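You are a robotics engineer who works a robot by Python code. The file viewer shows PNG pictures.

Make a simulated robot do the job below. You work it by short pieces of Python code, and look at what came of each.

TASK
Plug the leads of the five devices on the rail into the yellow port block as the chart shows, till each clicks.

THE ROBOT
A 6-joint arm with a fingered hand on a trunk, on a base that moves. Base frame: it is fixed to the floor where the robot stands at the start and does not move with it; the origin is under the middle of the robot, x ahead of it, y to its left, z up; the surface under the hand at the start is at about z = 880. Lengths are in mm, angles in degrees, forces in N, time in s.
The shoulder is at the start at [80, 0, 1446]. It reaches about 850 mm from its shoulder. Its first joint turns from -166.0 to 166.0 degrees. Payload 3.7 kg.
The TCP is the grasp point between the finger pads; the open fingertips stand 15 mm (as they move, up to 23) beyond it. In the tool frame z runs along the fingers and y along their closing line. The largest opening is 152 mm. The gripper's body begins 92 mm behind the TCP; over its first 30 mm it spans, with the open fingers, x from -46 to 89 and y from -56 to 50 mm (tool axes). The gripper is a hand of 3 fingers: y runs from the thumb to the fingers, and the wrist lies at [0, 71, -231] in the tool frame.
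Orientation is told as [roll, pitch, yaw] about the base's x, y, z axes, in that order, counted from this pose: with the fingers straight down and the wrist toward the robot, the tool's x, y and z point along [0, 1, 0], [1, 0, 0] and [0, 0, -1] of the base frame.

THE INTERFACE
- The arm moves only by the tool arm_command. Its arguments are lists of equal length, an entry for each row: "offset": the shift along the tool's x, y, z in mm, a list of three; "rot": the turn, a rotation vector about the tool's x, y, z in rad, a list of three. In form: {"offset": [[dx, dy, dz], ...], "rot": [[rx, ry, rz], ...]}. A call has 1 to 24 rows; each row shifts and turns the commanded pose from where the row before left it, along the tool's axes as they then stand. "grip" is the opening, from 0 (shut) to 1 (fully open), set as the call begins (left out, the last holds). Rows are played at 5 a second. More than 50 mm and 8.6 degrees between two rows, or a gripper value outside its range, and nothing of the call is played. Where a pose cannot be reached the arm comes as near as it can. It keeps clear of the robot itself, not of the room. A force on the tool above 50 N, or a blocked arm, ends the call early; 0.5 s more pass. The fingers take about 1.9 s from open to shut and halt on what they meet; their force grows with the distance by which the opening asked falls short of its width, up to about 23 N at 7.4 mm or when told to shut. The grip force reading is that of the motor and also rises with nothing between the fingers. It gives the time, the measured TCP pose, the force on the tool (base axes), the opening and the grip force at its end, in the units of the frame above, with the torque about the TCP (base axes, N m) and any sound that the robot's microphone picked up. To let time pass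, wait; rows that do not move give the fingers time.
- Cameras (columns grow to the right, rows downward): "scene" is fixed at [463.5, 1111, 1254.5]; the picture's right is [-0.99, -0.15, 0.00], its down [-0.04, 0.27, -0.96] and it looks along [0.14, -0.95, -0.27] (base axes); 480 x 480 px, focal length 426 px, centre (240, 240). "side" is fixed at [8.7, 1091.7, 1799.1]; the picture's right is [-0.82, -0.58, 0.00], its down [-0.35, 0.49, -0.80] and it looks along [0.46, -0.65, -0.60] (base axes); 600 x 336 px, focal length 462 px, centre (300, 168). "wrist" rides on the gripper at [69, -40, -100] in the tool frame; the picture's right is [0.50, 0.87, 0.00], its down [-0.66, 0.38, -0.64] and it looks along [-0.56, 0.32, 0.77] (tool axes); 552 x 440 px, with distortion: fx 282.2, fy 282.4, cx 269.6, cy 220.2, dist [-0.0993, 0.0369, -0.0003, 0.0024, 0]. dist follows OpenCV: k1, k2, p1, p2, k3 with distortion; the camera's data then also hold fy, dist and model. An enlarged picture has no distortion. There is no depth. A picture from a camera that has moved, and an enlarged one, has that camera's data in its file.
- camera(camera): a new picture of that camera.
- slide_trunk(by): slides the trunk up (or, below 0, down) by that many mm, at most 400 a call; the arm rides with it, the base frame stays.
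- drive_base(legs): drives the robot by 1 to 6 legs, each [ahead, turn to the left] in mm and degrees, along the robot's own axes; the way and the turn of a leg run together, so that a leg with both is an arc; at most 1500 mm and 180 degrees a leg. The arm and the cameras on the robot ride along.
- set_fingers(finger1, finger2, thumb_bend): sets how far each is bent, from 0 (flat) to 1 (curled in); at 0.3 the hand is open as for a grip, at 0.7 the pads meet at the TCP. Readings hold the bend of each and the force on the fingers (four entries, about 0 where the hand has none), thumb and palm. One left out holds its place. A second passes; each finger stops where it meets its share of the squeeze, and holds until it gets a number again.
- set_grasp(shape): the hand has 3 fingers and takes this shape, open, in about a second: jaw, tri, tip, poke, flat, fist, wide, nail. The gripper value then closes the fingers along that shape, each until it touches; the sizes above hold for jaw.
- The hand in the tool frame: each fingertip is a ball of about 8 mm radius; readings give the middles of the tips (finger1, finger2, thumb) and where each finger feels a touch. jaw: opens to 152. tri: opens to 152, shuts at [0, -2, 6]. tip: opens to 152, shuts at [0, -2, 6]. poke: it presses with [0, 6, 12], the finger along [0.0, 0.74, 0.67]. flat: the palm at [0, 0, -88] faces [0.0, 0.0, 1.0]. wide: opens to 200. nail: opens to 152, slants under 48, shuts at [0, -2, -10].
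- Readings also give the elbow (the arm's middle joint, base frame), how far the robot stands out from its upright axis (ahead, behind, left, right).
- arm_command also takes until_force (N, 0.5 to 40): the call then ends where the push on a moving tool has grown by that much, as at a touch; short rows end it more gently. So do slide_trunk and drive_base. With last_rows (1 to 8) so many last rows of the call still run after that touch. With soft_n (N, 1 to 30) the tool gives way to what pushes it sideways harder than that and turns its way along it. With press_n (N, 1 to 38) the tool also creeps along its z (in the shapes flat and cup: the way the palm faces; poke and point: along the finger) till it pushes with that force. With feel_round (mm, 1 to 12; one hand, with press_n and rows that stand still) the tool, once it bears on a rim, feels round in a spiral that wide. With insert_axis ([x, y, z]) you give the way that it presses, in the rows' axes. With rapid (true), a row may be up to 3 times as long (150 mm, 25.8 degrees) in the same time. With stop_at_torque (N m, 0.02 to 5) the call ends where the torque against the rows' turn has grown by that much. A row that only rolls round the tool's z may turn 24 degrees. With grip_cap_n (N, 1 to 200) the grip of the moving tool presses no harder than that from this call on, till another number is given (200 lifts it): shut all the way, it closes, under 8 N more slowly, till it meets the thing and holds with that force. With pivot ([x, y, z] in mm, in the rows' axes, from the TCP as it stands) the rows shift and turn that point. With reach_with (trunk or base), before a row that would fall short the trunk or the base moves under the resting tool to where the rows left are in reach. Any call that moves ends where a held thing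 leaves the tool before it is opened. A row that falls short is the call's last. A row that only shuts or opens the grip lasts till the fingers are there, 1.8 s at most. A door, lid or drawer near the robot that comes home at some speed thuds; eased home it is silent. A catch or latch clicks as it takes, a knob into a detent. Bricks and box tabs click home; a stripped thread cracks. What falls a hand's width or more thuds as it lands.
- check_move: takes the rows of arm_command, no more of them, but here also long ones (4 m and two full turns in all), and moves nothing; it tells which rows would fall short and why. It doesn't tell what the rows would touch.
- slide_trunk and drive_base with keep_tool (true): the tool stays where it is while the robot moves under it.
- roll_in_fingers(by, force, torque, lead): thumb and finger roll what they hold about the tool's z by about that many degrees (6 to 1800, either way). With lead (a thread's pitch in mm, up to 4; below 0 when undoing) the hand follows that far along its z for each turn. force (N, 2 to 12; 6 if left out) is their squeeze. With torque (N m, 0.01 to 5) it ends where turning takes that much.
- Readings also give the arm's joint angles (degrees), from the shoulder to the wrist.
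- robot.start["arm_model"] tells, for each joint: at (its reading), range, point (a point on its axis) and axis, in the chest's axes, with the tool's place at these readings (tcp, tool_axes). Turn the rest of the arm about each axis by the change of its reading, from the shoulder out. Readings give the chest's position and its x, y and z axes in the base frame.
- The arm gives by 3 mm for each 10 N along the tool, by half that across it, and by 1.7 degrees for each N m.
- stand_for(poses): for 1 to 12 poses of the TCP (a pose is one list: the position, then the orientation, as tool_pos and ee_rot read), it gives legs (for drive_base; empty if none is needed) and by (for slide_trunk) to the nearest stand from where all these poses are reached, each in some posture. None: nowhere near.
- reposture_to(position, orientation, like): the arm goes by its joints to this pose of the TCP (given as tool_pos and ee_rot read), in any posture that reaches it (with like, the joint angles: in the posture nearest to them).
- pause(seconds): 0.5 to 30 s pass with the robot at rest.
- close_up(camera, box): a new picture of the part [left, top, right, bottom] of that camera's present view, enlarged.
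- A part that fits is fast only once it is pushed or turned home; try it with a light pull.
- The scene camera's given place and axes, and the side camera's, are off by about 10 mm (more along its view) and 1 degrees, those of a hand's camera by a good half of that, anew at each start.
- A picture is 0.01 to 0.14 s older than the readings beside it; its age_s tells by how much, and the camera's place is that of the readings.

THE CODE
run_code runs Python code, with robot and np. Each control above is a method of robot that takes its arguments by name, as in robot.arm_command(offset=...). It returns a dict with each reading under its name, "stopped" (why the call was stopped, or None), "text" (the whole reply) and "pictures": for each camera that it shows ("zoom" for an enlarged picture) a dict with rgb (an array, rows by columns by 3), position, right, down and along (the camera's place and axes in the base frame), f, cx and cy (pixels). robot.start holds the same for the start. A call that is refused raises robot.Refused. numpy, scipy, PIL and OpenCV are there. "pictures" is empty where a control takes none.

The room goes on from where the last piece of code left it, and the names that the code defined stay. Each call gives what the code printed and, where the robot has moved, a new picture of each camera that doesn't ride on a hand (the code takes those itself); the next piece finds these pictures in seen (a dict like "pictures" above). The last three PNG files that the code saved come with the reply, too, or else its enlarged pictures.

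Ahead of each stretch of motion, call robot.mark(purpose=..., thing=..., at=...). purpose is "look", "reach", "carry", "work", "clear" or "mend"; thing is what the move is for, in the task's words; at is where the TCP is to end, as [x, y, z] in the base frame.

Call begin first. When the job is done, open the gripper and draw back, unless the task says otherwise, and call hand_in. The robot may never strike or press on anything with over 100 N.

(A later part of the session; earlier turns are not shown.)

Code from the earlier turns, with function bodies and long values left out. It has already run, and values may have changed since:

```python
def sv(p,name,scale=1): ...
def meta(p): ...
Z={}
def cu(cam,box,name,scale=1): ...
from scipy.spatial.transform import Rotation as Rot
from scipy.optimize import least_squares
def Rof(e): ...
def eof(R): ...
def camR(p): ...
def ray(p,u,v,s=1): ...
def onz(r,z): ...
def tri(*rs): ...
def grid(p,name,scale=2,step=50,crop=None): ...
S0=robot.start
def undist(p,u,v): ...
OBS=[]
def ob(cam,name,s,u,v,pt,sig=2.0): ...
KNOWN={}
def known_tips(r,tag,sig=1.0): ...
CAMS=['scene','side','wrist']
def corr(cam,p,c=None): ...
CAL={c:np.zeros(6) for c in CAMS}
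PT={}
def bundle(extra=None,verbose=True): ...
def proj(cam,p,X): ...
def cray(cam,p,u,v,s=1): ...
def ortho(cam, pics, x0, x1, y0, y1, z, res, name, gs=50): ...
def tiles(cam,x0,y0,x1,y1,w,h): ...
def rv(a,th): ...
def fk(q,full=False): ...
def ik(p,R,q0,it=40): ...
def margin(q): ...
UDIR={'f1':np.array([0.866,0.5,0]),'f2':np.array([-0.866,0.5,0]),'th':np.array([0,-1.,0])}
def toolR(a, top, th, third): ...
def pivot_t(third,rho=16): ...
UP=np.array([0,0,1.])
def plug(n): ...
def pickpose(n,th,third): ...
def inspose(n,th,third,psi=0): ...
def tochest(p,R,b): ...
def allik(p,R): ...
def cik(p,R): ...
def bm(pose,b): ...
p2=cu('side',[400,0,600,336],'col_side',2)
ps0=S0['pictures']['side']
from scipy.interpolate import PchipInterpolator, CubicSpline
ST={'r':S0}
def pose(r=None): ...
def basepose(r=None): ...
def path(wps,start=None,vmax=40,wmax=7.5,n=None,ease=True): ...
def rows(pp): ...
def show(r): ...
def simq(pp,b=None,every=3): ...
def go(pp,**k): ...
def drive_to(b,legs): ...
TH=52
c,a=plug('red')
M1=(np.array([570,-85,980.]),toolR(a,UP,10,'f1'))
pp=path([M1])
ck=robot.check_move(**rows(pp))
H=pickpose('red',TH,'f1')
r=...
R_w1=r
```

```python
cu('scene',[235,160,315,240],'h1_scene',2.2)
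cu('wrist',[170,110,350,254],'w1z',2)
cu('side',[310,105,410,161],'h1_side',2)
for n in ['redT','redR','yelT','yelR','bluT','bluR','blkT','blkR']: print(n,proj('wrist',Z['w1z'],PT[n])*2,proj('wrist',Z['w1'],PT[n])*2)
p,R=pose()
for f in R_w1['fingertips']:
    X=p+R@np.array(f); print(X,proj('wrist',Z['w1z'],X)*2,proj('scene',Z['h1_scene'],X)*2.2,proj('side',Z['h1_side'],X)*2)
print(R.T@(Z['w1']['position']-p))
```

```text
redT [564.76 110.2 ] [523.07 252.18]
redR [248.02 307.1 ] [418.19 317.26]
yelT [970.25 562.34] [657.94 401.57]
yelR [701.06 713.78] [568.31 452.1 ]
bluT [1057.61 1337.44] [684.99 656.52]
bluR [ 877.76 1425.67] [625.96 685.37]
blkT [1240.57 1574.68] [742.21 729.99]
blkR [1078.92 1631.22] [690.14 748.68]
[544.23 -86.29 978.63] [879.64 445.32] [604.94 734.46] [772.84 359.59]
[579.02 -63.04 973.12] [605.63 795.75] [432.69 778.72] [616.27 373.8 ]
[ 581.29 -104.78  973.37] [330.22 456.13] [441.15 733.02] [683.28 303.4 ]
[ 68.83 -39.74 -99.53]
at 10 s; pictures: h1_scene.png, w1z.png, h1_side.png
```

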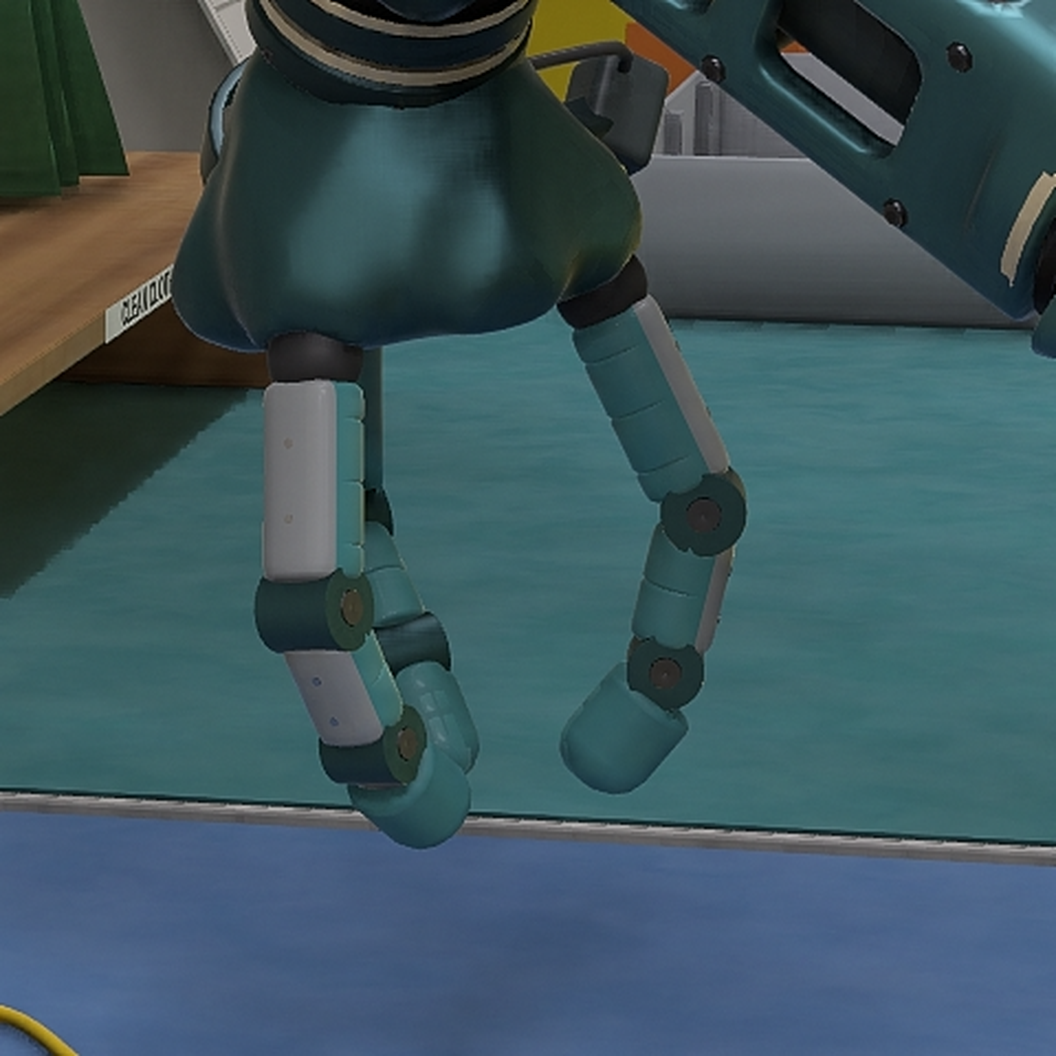

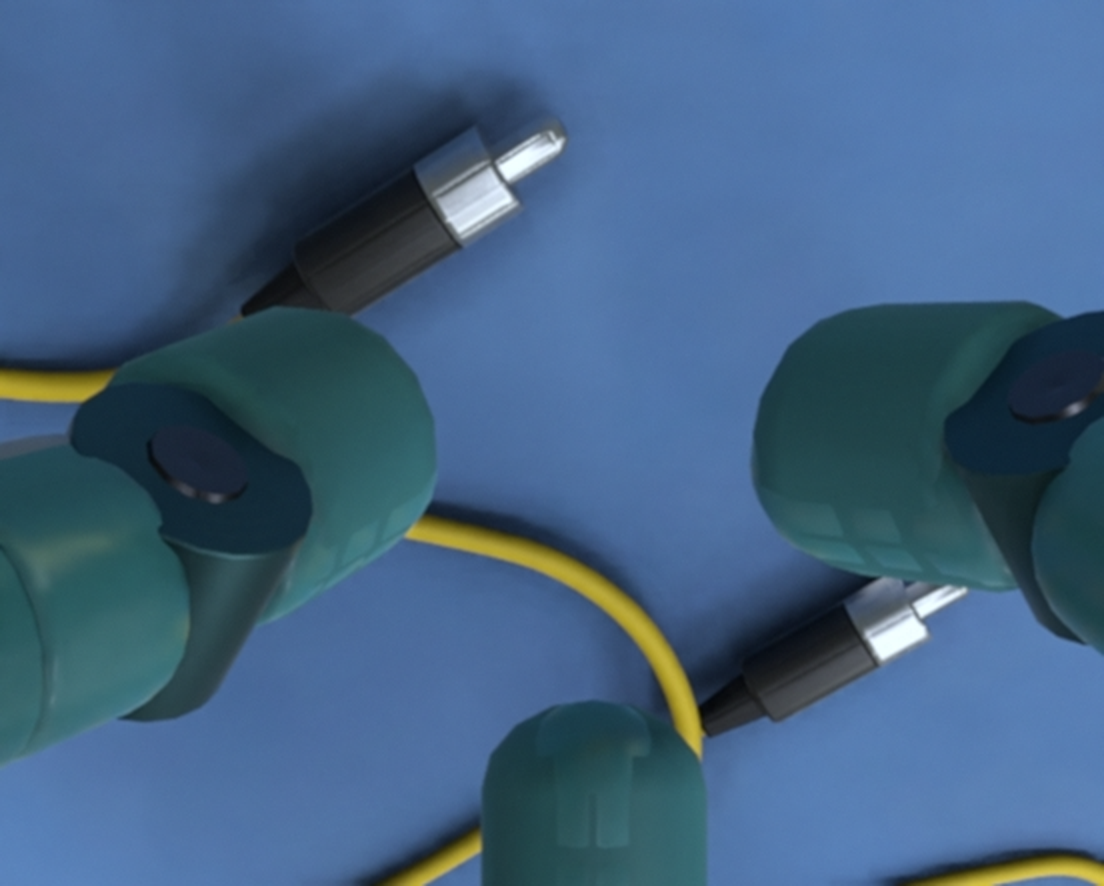

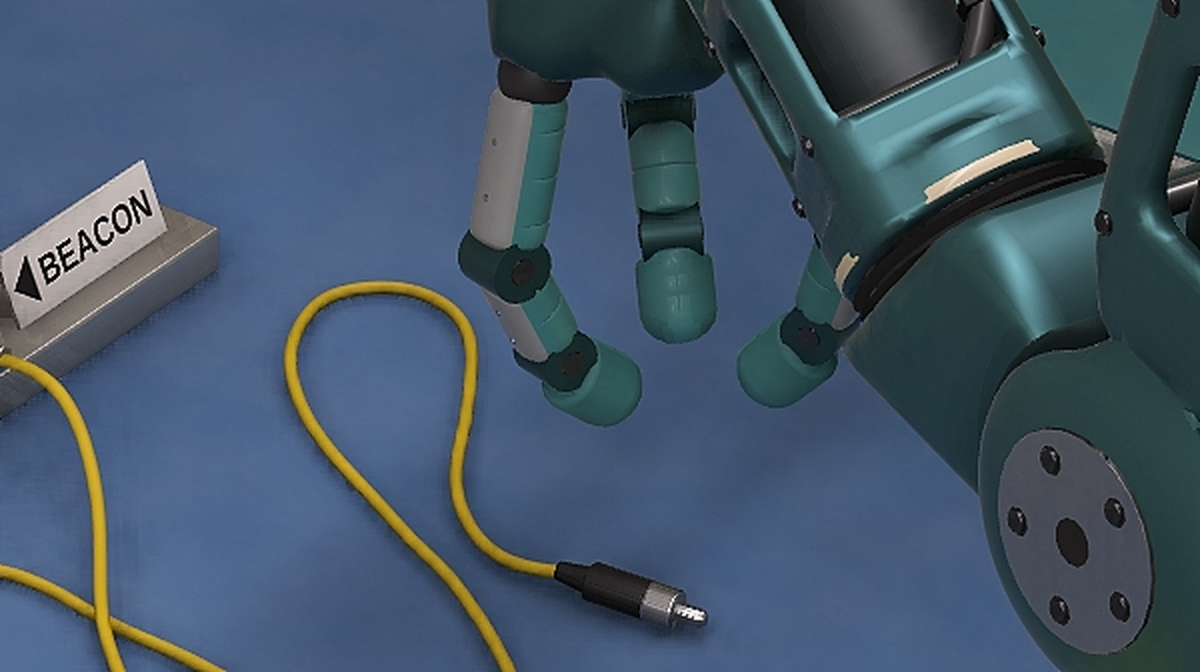

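```python
NUI={}
def ptag(p): return tuple(np.round(p['position'],1))
def corr(cam,p,c=None,nu=None):
    c=CAL[cam] if c is None else c
    if cam=='wrist':
        nu=NUI.get(ptag(p),np.zeros(6)) if nu is None else nu
        c=c+nu
    if '_R' not in p:
        U,_,Vt=np.linalg.svd(camR(p)); p['_R']=U@Vt
    Rc=p['_R']
    return np.array(p['position'],float)+Rc@c[:3], Rc@Rot.from_rotvec(np.radians(c[3:6])).as_matrix()
def bundle(verbose=True):
    names_=sorted({o[4] for o in OBS}); tags=sorted({ptag(o[1]) for o in OBS if o[0]=='wrist'})
    for n in names_:
        if n not in PT:
            if n in KNOWN: PT[n]=KNOWN[n][0].copy()
            else:
                rs=[]
                for cam,p,xn,s,pt in OBS:
                    if pt==n:
                        o,R=corr(cam,p);d=R@np.r_[xn,1];rs.append((o,d/np.linalg.norm(d)))
                PT[n]=tri(*rs)[0] if len(rs)>1 else onz(rs[0],890)
    N=len(names_); idx={n:i for i,n in enumerate(names_)}
    x0=np.concatenate([CAL[c] for c in CAMS]+[PT[n] for n in names_]+[NUI.get(t,np.zeros(6)) for t in tags])
    groups={}
    for k,(cam,p,xn,s,pt) in enumerate(OBS): groups.setdefault((cam,ptag(p)),[p,[]])[1].append(k)
    XN=np.array([o[2] for o in OBS]);SG=np.array([o[3] for o in OBS]);PI=np.array([idx[o[4]] for o in OBS])
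    five=['red','yel','blu','blk','wht']
    def f(x):
        cal={c:x[6*i:6*i+6] for i,c in enumerate(CAMS)}; PP=x[18:18+3*N].reshape(N,3); nu=x[18+3*N:].reshape(-1,6)
        P=lambda n:PP[idx[n]]
        res=np.zeros((len(OBS),2))
        for (cam,t),(p,ks) in groups.items():
            o,R=corr(cam,p,cal[cam],nu[tags.index(t)] if cam=='wrist' else None); q=(PP[PI[ks]]-o)@R
            res[ks]=(q[:,:2]/q[:,2:]-XN[ks])/SG[ks,None]
        r=[res.ravel()]
        for c in CAMS: r.append(cal[c]/((0.55 if c=='wrist' else 1)*np.array([7,7,12,.7,.7,.7])))
        r.append((nu/np.array([.5,.5,.5,.15,.15,.15])).ravel())
        for n,(v,s) in KNOWN.items():
            if n in idx: r.append((P(n)-v)/s)
        pz=np.array([P('P%d'%k)[2] for k in range(1,9)]); r.append((pz-pz.mean())/0.1)
        pl=np.array([(P(n+'T')[2]+P(n+'R')[2])/2 for n in five]); r.append((pl-pl.mean())/0.4)
        L=np.array([np.linalg.norm(P(n+'T')-P(n+'R')) for n in five]); r.append((L-L.mean())/0.4)
        return np.concatenate(r)
    s=least_squares(f,x0,loss='soft_l1',f_scale=2,x_scale='jac',max_nfev=40)
    for i,c in enumerate(CAMS): CAL[c]=s.x[6*i:6*i+6]
    for i,n in enumerate(names_): PT[n]=s.x[18+3*i:21+3*i]
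    for i,t in enumerate(tags): NUI[t]=s.x[18+3*N+6*i:18+3*N+6*i+6]
    if verbose:
        print('cost',s.cost,len(s.fun)); print(CAL)
        for i,o in enumerate(OBS):
            if np.abs(s.fun[2*i:2*i+2]).max()>2: print('big',o[0],o[4],s.fun[2*i:2*i+2])
    return s
known_tips(R_w1,'s1',1.2)
ob('wrist','w1z',2,563,129,'redT',4); ob('wrist','w1z',2,704,720,'yelR',4); ob('wrist','w1z',2,247,322,'redR',6)
ob('wrist','w1',2,625,682,'bluR',3); ob('wrist','w1',2,688,746,'blkR',3)
ob('wrist','w1z',2,594,800,'s1f2',10)
ob('side','h1_side',2,706,619,'redT',2); ob('side','h1_side',2,556,571,'redR',2)
ob('side','h1_side',2,677,305,'s1th',4); ob('side','h1_side',2,772,372,'s1f1',5); ob('side','h1_side',2,608,391,'s1f2',5)
ob('scene','h1_scene',2.2,607,747,'s1f1',4); ob('scene','h1_scene',2.2,424,802,'s1f2',5)
s=bundle()
for n in ['redT','redR','yelT','yelR','bluT','blkT','whtT','P1','P2','P3','P6','P8','b1','b2']: print(n,PT[n])
print(NUI)
```

```text
cost 19.41590214510436 216
{'scene': array([-3.53, -5.64, 10.19, -0.74, -0.66,  0.09]), 'side': array([-0.13, -1.49,  6.41,  0.13,  0.15, -0.  ]), 'wrist': array([ 0.43, -1.46, -5.98, -0.58,  0.26, -0.04])}
redT [556.33 -88.78 886.87]
redR [603.08 -86.8  885.49]
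yelT [534.7    0.31 886.38]
yelR [581.27   3.67 885.68]
bluT [588.26 207.15 885.81]
blkT [581.75 353.33 885.98]
whtT [561.67 476.51 886.25]
P1 [499.1  301.34 909.88]
P2 [496.43 261.54 909.89]
P3 [493.66 222.12 909.89]
P6 [456.93 264.46 909.88]
P8 [451.23 184.9  909.88]
b1 [524.96 333.46 881.65]
b2 [437.65 339.3  881.81]
{(np.float64(496.4), np.float64(15.9), np.float64(1024.0)): array([-0.07,  0.14,  0.09, -0.06,  0.01, -0.04]), (np.float64(550.7), np.float64(-154.4), np.float64(1085.7)): array([ 0.07, -0.16, -0.12, -0.01,  0.02,  0.03])}
at 10 s; pictures: none, as the robot has not moved
```

```python
TH=47; RHO=18
def gripval(rho): return 2*(rho-8)/152
def pickpose(n,th=None,third='f1',back=8.2,zc=890):
    th=th or TH
    c,a=plug(n); R=toolR(a,UP,th,third); g=c-a*back; g[2]=zc; return g-R@pivot_t(third,RHO),R
PK=pickpose('red'); H=(PK[0]+18*UP,PK[1])
pp=path([H],vmax=20,wmax=6); print(simq(pp))
r=go(pp,grip=gripval(21))
def wshot(name,box=[170,110,350,254],s=2):
    p=cu('wrist',box,name,s); return p
wshot('w2z'); cu('scene',[225,195,305,275],'h2_scene',2.2); cu('side',[310,115,410,171],'h2_side',2); R_w2=r
for n in ['redT','redR']: print(n,proj('wrist',Z['w2z'],PT[n])*2)
```

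```text
0 [569.3 -84.6 980.8] 13 [  53    1  121  -24  -93 -159]
    3 [574.31 -85.47 962.33] 13 [  49    7  108  -30  -97 -159]
    6 [581.14 -86.65 937.14] 14 [  46   16   86  -36  -98 -158]
    9 [586.15 -87.52 918.67] 18 [  44   24   63  -40  -97 -154]
12.833186478492621
t 12.4 pos [586.6, -86.9, 918.4] rot [42.9, -21.4, 113.9] F [0.4, -0.2, -0.3] T [0.01, 0.03, 0.0] stopped: None
  open 25.9 bend [0.64, 0.64, 0.63] ff [0.1, 0.1, 0.1, 0.1, 0.1, 0.0] tips [[18.0, 10.2, 6.0], [-18.0, 9.4, 6.0], [-0.1, -20.8, 6.0]] q [44.1, 23.8, 0.0, 63.6, -39.9, -96.5, -154.3] base [244.8, 61.8, 28.0] 1445.6
  >> joints allow a turn about the tool's z of: [50.0, -10.0]
redT [561.59 366.45]
redR [241.73 714.37]
at 12 s; pictures: scene, side, w2z.png, h2_scene.png, h2_side.png
```

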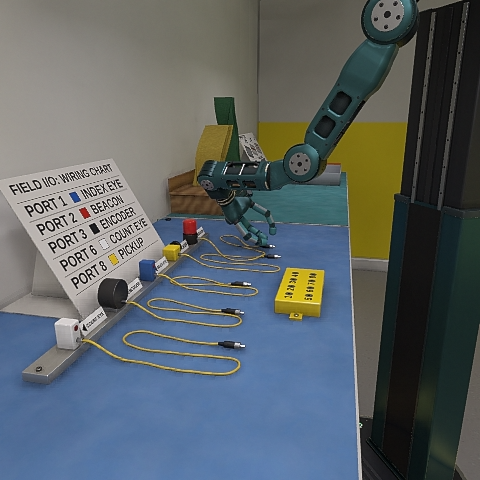

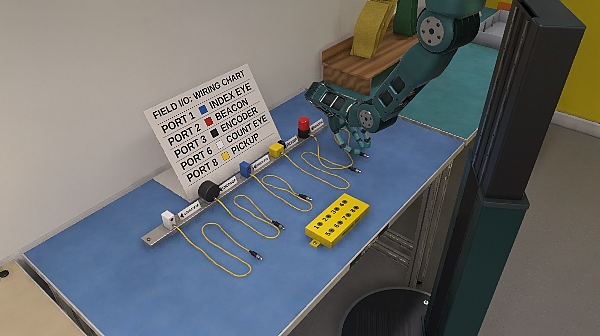

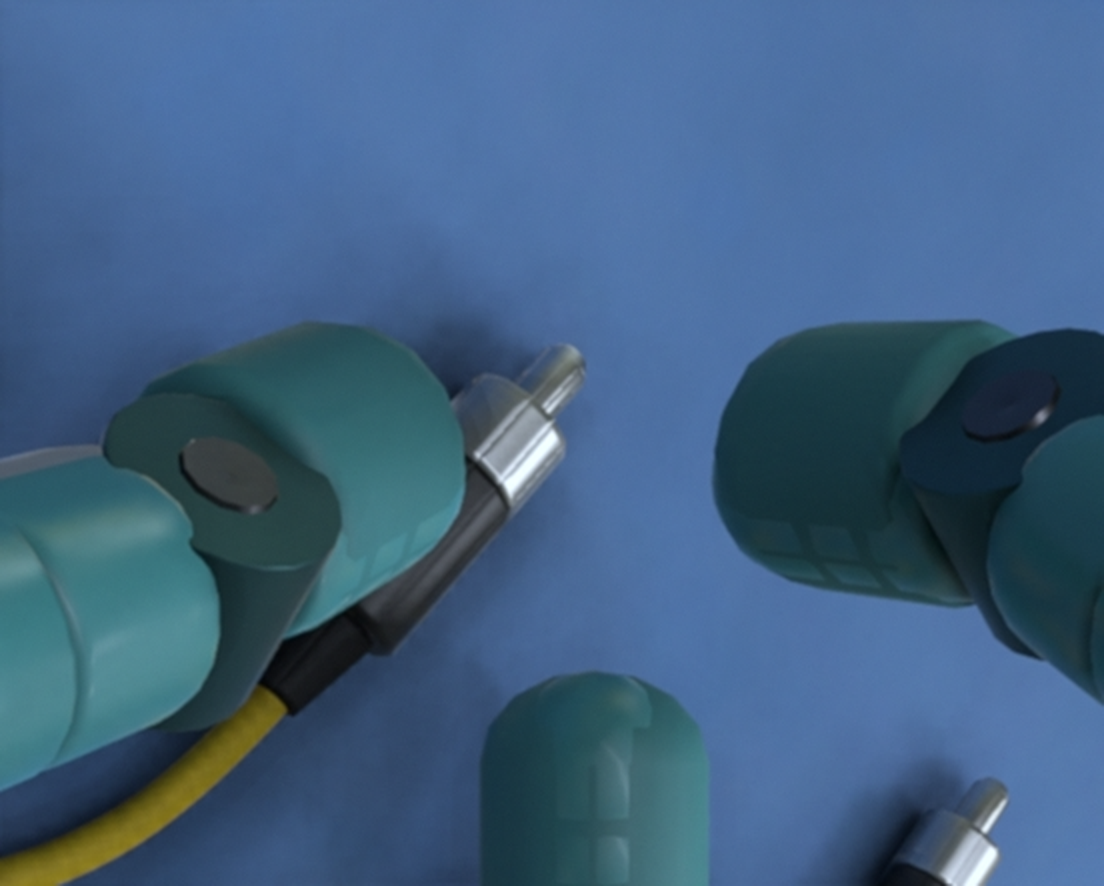

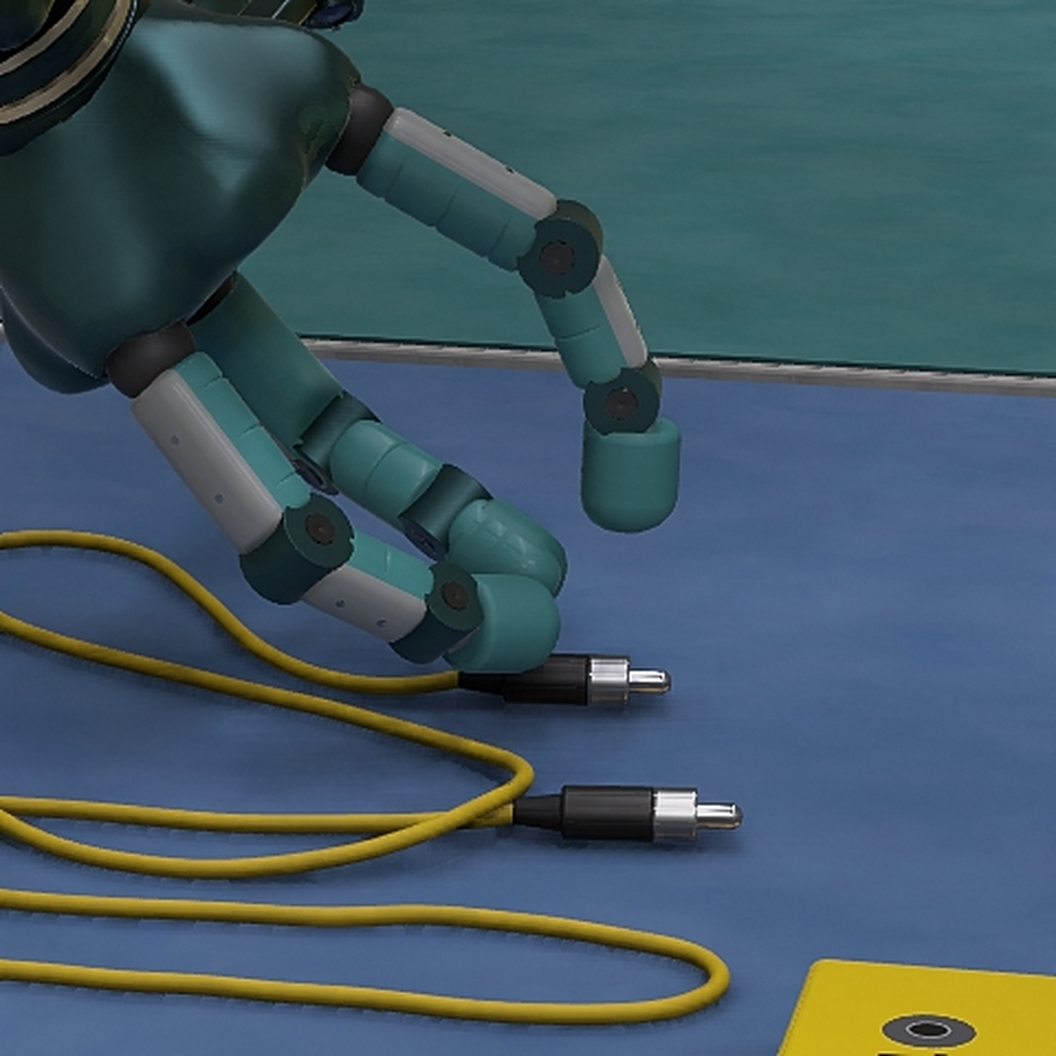

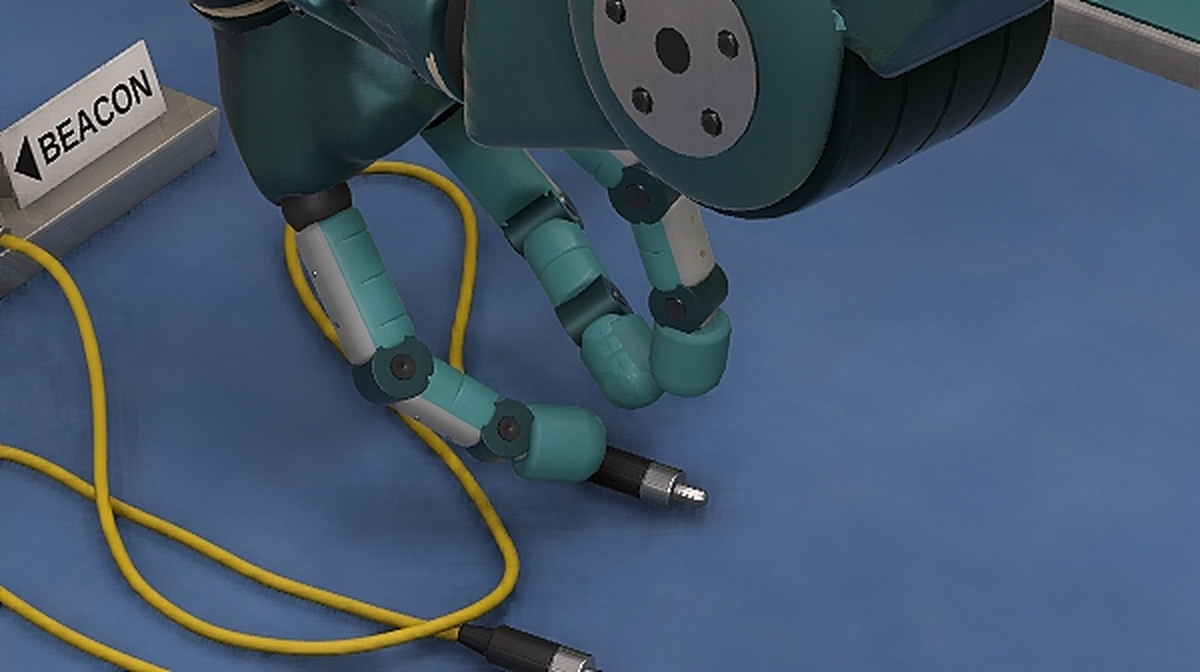

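```python
TIPD={}
def known_tips(r,tag,sig=1.0,slant=48):
    R=Rof(r['ee_rot']);t=np.array(r['tool_pos']); s=np.radians(slant)
    for n,f in zip(['f1','f2','th'],r['fingertips']):
        KNOWN[tag+n]=(t+R@np.array(f),sig); u=UDIR[n]
        TIPD[tag+n]=(R@(u*np.cos(s)+UP*np.sin(s)),R@(-u*np.sin(s)+UP*np.cos(s)))
known_tips(S0,'s0',0.8,0); known_tips(R_w1,'s1',0.8); known_tips(R_w2,'s2',0.8)
DE=np.zeros(2)
import inspect
def bundle(verbose=True):
    global DE
    names_=sorted({o[4] for o in OBS}); tags=sorted({ptag(o[1]) for o in OBS if o[0]=='wrist'})
    for n in names_:
        if n not in PT:
            if n in KNOWN: PT[n]=KNOWN[n][0].copy()
            else:
                rs=[]
                for cam,p,xn,s,pt in OBS:
                    if pt==n:
                        o,R=corr(cam,p);d=R@np.r_[xn,1];rs.append((o,d/np.linalg.norm(d)))
                PT[n]=tri(*rs)[0] if len(rs)>1 else onz(rs[0],890)
    N=len(names_); idx={n:i for i,n in enumerate(names_)}
    x0=np.concatenate([CAL[c] for c in CAMS]+[PT[n] for n in names_]+[NUI.get(t,np.zeros(6)) for t in tags]+[DE])
    groups={}
    for k,(cam,p,xn,s,pt) in enumerate(OBS): groups.setdefault((cam,ptag(p)),[p,[]])[1].append(k)
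    XN=np.array([o[2] for o in OBS]);SG=np.array([o[3] for o in OBS]);PI=np.array([idx[o[4]] for o in OBS])
    five=['red','yel','blu','blk','wht']
    def f(x):
        cal={c:x[6*i:6*i+6] for i,c in enumerate(CAMS)}; PP=x[18:18+3*N].reshape(N,3); nu=x[18+3*N:-2].reshape(-1,6)
        P=lambda n:PP[idx[n]]
        res=np.zeros((len(OBS),2))
        for (cam,t),(p,ks) in groups.items():
            o,R=corr(cam,p,cal[cam],nu[tags.index(t)] if cam=='wrist' else None); q=(PP[PI[ks]]-o)@R
            res[ks]=(q[:,:2]/q[:,2:]-XN[ks])/SG[ks,None]
        r=[res.ravel()]
        for c in CAMS: r.append(cal[c]/((0.55 if c=='wrist' else 1)*np.array([7,7,12,.7,.7,.7])))
        r.append((nu/np.array([.5,.5,.5,.15,.15,.15])).ravel()); r.append(x[-2:]/3)
        for n,(v,s) in KNOWN.items():
            if n in idx: r.append((P(n)-v-x[-2]*TIPD[n][0]-x[-1]*TIPD[n][1])/s)
        pz=np.array([P('P%d'%k)[2] for k in range(1,9)]); r.append((pz-pz.mean())/0.1)
        pl=np.array([(P(n+'T')[2]+P(n+'R')[2])/2 for n in five]); r.append((pl-pl.mean())/0.4)
        L=np.array([np.linalg.norm(P(n+'T')-P(n+'R')) for n in five]); r.append((L-L.mean())/0.4)
        return np.concatenate(r)
    s=least_squares(f,x0,loss='soft_l1',f_scale=2,x_scale='jac',max_nfev=40)
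    for i,c in enumerate(CAMS): CAL[c]=s.x[6*i:6*i+6]
    for i,n in enumerate(names_): PT[n]=s.x[18+3*i:21+3*i]
    for i,t in enumerate(tags): NUI[t]=s.x[18+3*N+6*i:18+3*N+6*i+6]
    DE=s.x[-2:]
    if verbose:
        print('cost',s.cost,len(s.fun),'DE',DE); print(CAL)
        for i,o in enumerate(OBS):
            if np.abs(s.fun[2*i:2*i+2]).max()>2: print('big',o[0],o[4],s.fun[2*i:2*i+2])
    return s
ob('wrist','w2z',2,571,353,'redT',4); ob('wrist','w2z',2,272,692,'redR',5); ob('wrist','w2z',2,994,786,'yelT',4)
ob('wrist','w2z',2,595,775,'s2f2',10)
ob('scene','h2_scene',2.2,671,682,'redT',1.5);ob('scene','h2_scene',2.2,744,817,'yelT',1.5);ob('scene','h2_scene',2.2,514,811,'yelR',1.5);ob('scene','h2_scene',2.2,459,680,'redR',2)
ob('scene','h2_scene',2.2,630,486,'s2f1',3);ob('scene','h2_scene',2.2,513,623,'s2f2',5)
ob('side','h2_side',2,689,362,'s2f1',4);ob('side','h2_side',2,627,371,'s2th',4);ob('side','h2_side',2,571,443,'s2f2',4)
s=bundle()
for n in ['redT','redR','yelT','yelR','bluT','blkT','whtT','P1','P2','P3','P6','P8','b1','b2']: print(n,PT[n])
print(list(NUI.values())); print(pickpose('red')[0],PK[0],pose()[0])
```

```text
cost 23.596217336968664 259 DE [ 2.04 -1.72]
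{'scene': array([-4.9 , -4.3 ,  7.25, -0.63, -0.59,  0.13]), 'side': array([-3.57, -1.26,  0.93,  0.15,  0.26,  0.01]), 'wrist': array([-0.19,  0.24, -9.1 , -0.33,  0.3 , -0.08])}
redT [556.03 -89.38 887.13]
redR [602.76 -86.83 886.4 ]
yelT [534.17   0.97 886.66]
yelR [581.02   4.42 886.68]
bluT [588.23 208.22 886.5 ]
blkT [581.85 355.07 886.62]
whtT [561.89 478.77 886.86]
P1 [499.05 302.84 910.44]
P2 [496.32 262.85 910.45]
P3 [493.5  223.24 910.46]
P6 [456.75 265.84 910.44]
P8 [450.92 185.88 910.45]
b1 [525.   335.05 882.17]
b2 [437.56 340.81 882.15]
[array([-0.1 , -0.07,  0.25, -0.01, -0.02, -0.04]), array([ 0.41, -0.16, -0.16, -0.02,  0.11,  0.07]), array([-0.29,  0.24, -0.13, -0.02, -0.05, -0.04])]
[585.84 -87.75 900.67] [586.15 -87.52 900.67] [586.6 -86.9 918.4]
at 12 s; pictures: none, as the robot has not moved
```

```python
def wrows(ds,R=None):
    R=pose()[1] if R is None else R
    return dict(offset=[(R.T@np.array(d,float)).tolist() for d in ds],rot=[[0,0,0]]*len(ds))
PK=pickpose('red'); p,R=pose(); d=PK[0]-p
ds=[[d[0]/2,d[1]/2,-4],[d[0]/2,d[1]/2,-5],[0,0,-4],[0,0,-2]]+[[0,0,-1]]*8
r=show(robot.arm_command(**wrows(ds),until_force=2.5))
wshot('w3z'); cu('scene',[225,195,305,275],'h3_scene',2.2); cu('side',[310,115,410,171],'h3_side',2)
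p,R=pose(); print([p+R@np.array(f) for f in r['fingertips']])
```

```text
t 14.3 pos [584.3, -88.1, 901.8] rot [42.7, -21.3, 114.0] F [-0.3, -0.4, 0.4] T [-0.04, 0.0, 0.0] stopped: stopped in row 7: the force on the tool changed by as much as was asked; the commanded pose now lies on the row's line, as far along as the tool got
  open 26.1 bend [0.64, 0.64, 0.63] ff [0.0, 0.0, 0.0, 0.0, 0.8, 0.0] tips [[18.0, 10.2, 6.0], [-18.0, 9.4, 6.0], [-0.1, -20.8, 6.0]] q [44.3, 24.2, 0.0, 59.6, -39.6, -93.4, -151.9] base [244.8, 61.8, 28.0] 1445.6
  >> touch: [-, -, [-4.9, -22.0, 14.9]]
  >> joints allow a turn about the tool's z of: [40.0, -20.0]
  >> stopped in row 7: the force on the tool changed by as much as was asked; the commanded pose now lies on the row's line, as far along as the tool got
[array([565.78, -89.04, 912.77]), array([586.65, -70.86, 889.73]), array([ 587.87, -105.94,  890.07])]
at 14 s; pictures: scene, side, w3z.png, h3_scene.png, h3_side.png
```

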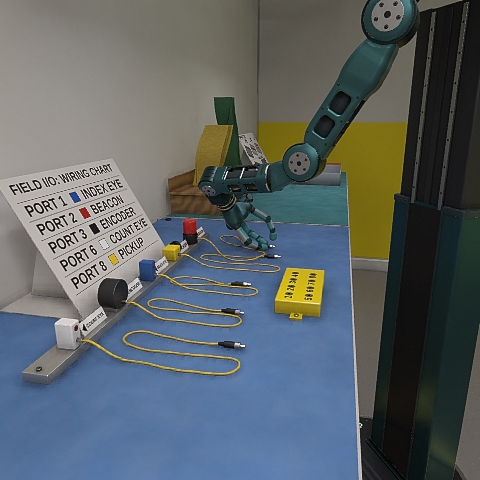

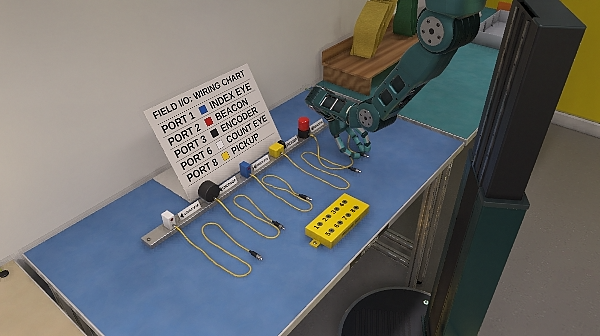

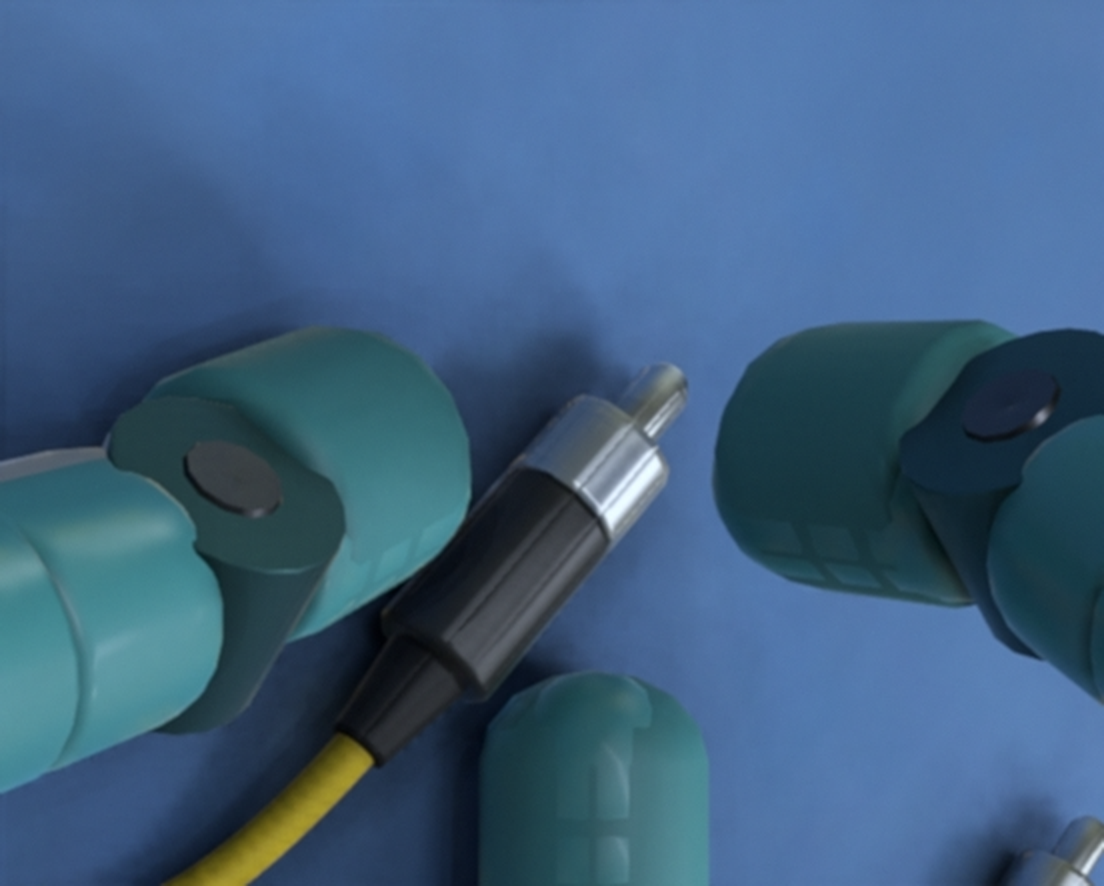

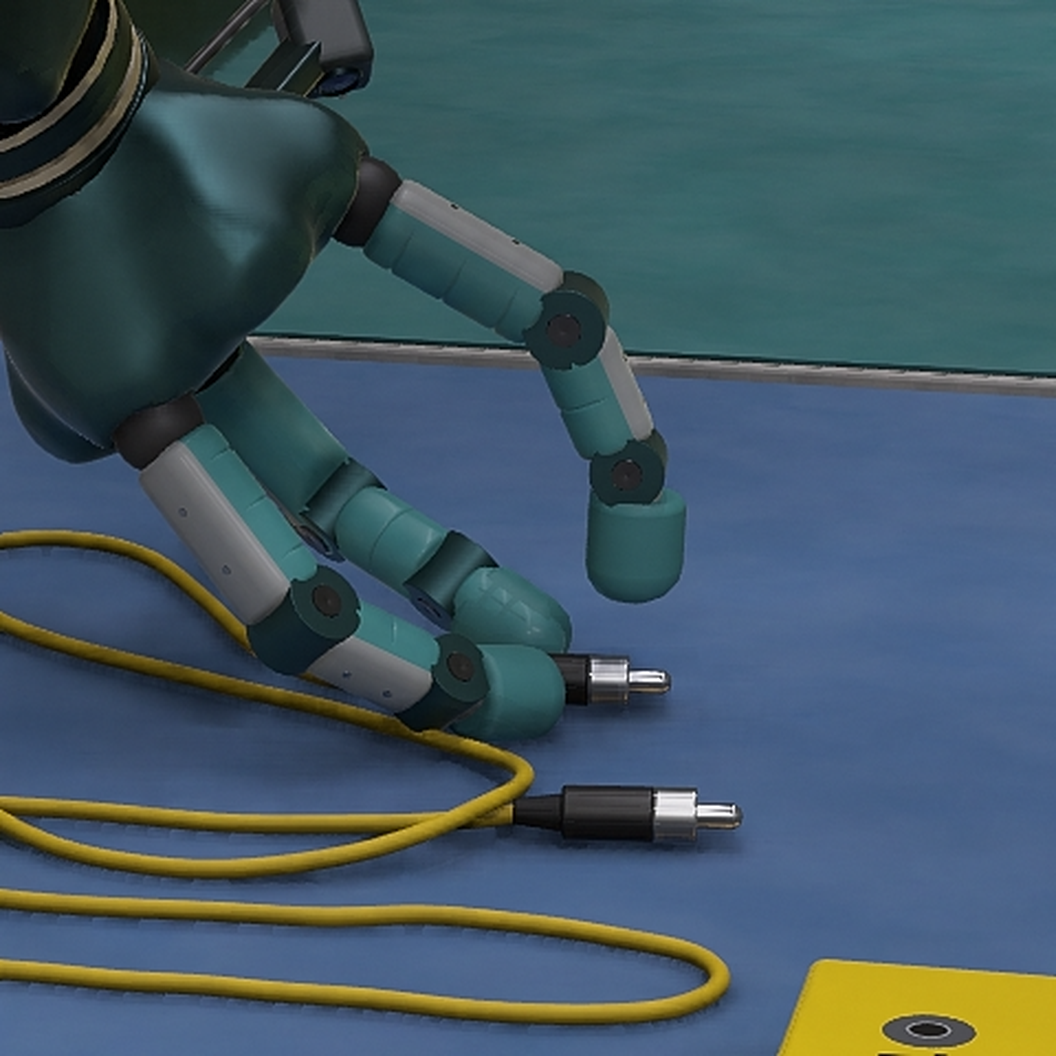

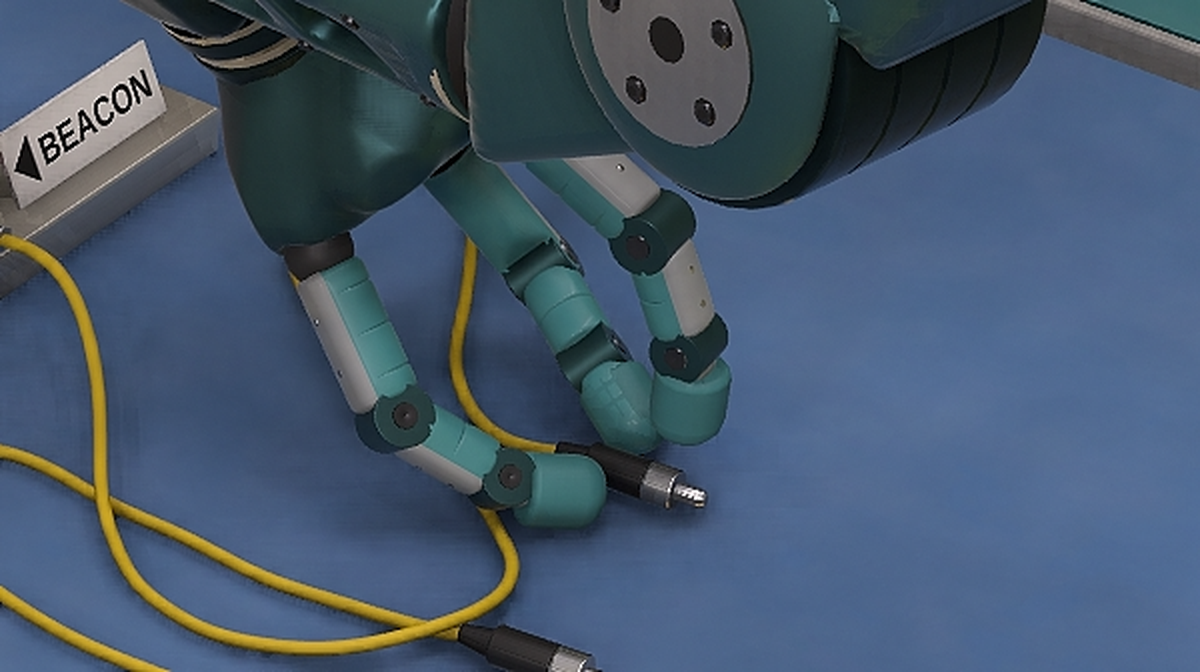

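```python
R_w3=r
for nm,rr in [('c',S0),('w1z',R_w1),('w2z',R_w2),('w3z',R_w3)]:
    p,R=pose(rr); print(nm,R.T@(Z[nm]['position']-p),(R.T@camR(Z[nm])).T.ravel().round(4).tolist())
r2=robot.camera(camera='wrist'); print({k:v for k,v in r2.items() if k not in('pictures',)}); print(meta(r2['pictures']['wrist']))
```

```text
c [  69.91  -39.22 -101.88] [0.5012, 0.8653, 0.0009, -0.6614, 0.3839, -0.6443, -0.5579, 0.3224, 0.7648]
w1z [ 68.83 -39.74 -99.53] [0.4996, 0.8662, -0.0016, -0.6609, 0.38, -0.6471, -0.5599, 0.3242, 0.7624]
w2z [ 70.01 -38.36 -99.74] [0.4995, 0.8664, 0.0003, -0.6628, 0.3824, -0.6437, -0.5579, 0.3213, 0.7653]
w3z [  69.86  -38.65 -100.19] [0.501, 0.8654, -0.0007, -0.6628, 0.3831, -0.6433, -0.5566, 0.3228, 0.7655]
{'stopped': None, 'text': 'taken', 'taken': ''}
{'position': array([ 632. , -154.4, 1000.5]), 'right': array([-0.61,  0.47,  0.63]), 'down': array([0.7 , 0.69, 0.16]), 'along': array([-0.36,  0.54, -0.76]), 'f': 282.2, 'cx': 269.6, 'cy': 220.2, 'fy': 282.4, 'dist': array([-0.1 ,  0.04, -0.  ,  0.  ,  0.  ]), 'model': 'radial', 'age_s': 0.026}
at 14 s; pictures: none, as the robot has not moved
```

```python
RCT=np.array([[0.5,0.8660,0],[-0.6634,0.3830,-0.6428],[-0.5567,0.3214,0.7660]]).T; U_,_,V_=np.linalg.svd(RCT); RCT=U_@V_
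PCT=np.array([69.28,-40,-100.])
def wcam_t():
    c=CAL['wrist']; return PCT+RCT@c[:3], RCT@Rot.from_rotvec(np.radians(c[3:])).as_matrix()
def tray(name,u,v,s=2):
    o,R=wcam_t(); d=R@np.r_[undist(Z[name],u/s,v/s),1]; return o,d/np.linalg.norm(d)
def tproj(name,X,s=2):
    p=Z[name];o,R=wcam_t(); q=(np.asarray(X,float)-o)@R; return s*np.stack([q[...,0]/q[...,2]*p['f']+p['cx'],q[...,1]/q[...,2]*p['f']+p['cy']],-1)
def campose(p):
    Rc=p.get('_R'); 
    if Rc is None: U,_,Vt=np.linalg.svd(camR(p)); Rc=U@Vt
    R=Rc@RCT.T; return np.array(p['position'])-R@PCT,R
p,R=pose(); upt=R.T@UP; h=np.array([-4.9,-22,14.9])@upt+6
def onplane(r,n,h): o,d=r; return o+d*(h-o@n)/(d@n)
T=onplane(tray('w3z',673,372),upt,h); Rr=onplane(tray('w3z',357,747),upt,h)
ax=(T-Rr)/np.linalg.norm(T-Rr); print(T,Rr,np.linalg.norm(T-Rr),ax)
pv=pivot_t('f1',18); print('pivot from tip',(T-pv)@ax,'offset world',R@((pv-T)-((pv-T)@ax)*ax))
print(campose(Z['w3z'])[0],campose(Z['w2z'])[0])
```

```text
[ 8.08  2.37 31.05] [-19.66 -12.92  -2.67] 46.261287944276184 [0.6  0.33 0.73]
pivot from tip 30.04454477766362 offset world [-0.09  1.59  4.62]
[583.57 -87.11 902.9 ] [585.53 -85.83 919.25]
at 14 s; pictures: none, as the robot has not moved
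```

```python
r=show(robot.arm_command(**wrows([[1.8,-1.3,0]])))
r=show(robot.arm_command(**wrows([[0,0,-0.6],[0,0,-0.6],[0,0,0],[0,0,0],[0,0,0]]),grip=0.0))
print(r['finger_force'])
wshot('w4z'); cu('scene',[225,195,305,275],'h4_scene',2.2); cu('side',[310,115,410,171],'h4_side',2)
```

```text
t 14.9 pos [588.0, -88.8, 900.7] rot [42.6, -21.3, 114.0] F [0.1, 0.1, 0.6] T [0.0, 0.0, 0.0] stopped: None
  open 26.6 bend [0.64, 0.64, 0.63] ff [0.1, 0.0, 0.1, 0.1, 0.5, 0.0] tips [[18.0, 10.2, 6.0], [-18.0, 9.4, 6.0], [-0.1, -20.8, 6.0]] q [44.3, 24.8, 0.0, 58.7, -39.6, -93.1, -151.7] base [244.8, 61.8, 28.0] 1445.6
  >> touch: [-, -, [-5.4, -23.7, 15.0]]
  >> joints allow a turn about the tool's z of: [40.0, -20.0]
t 16.7 pos [587.9, -89.5, 901.3] rot [42.6, -21.3, 114.0] F [-0.1, -0.8, 0.2] T [0.02, 0.02, 0.0] stopped: None
  open 8.3 bend [0.73, 0.69, 0.67] ff [0.0, 8.4, 0.0, 0.1, 8.7, 0.1] tips [[3.5, 1.3, 2.5], [-9.7, 5.9, 4.7], [0.5, -11.1, 4.9]] q [44.3, 24.8, 0.0, 58.3, -39.6, -92.9, -151.5] base [244.8, 61.8, 28.0] 1445.6
  >> mean force: [-0.43, 0.0, 0.74]
  >> touch: [-, [-7.2, 0.6, 7.4], [-2.1, -8.0, 5.8]]
  >> joints allow a turn about the tool's z of: [40.0, -20.0]
10.3
at 17 s; pictures: scene, side, w4z.png, h4_scene.png, h4_side.png
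```

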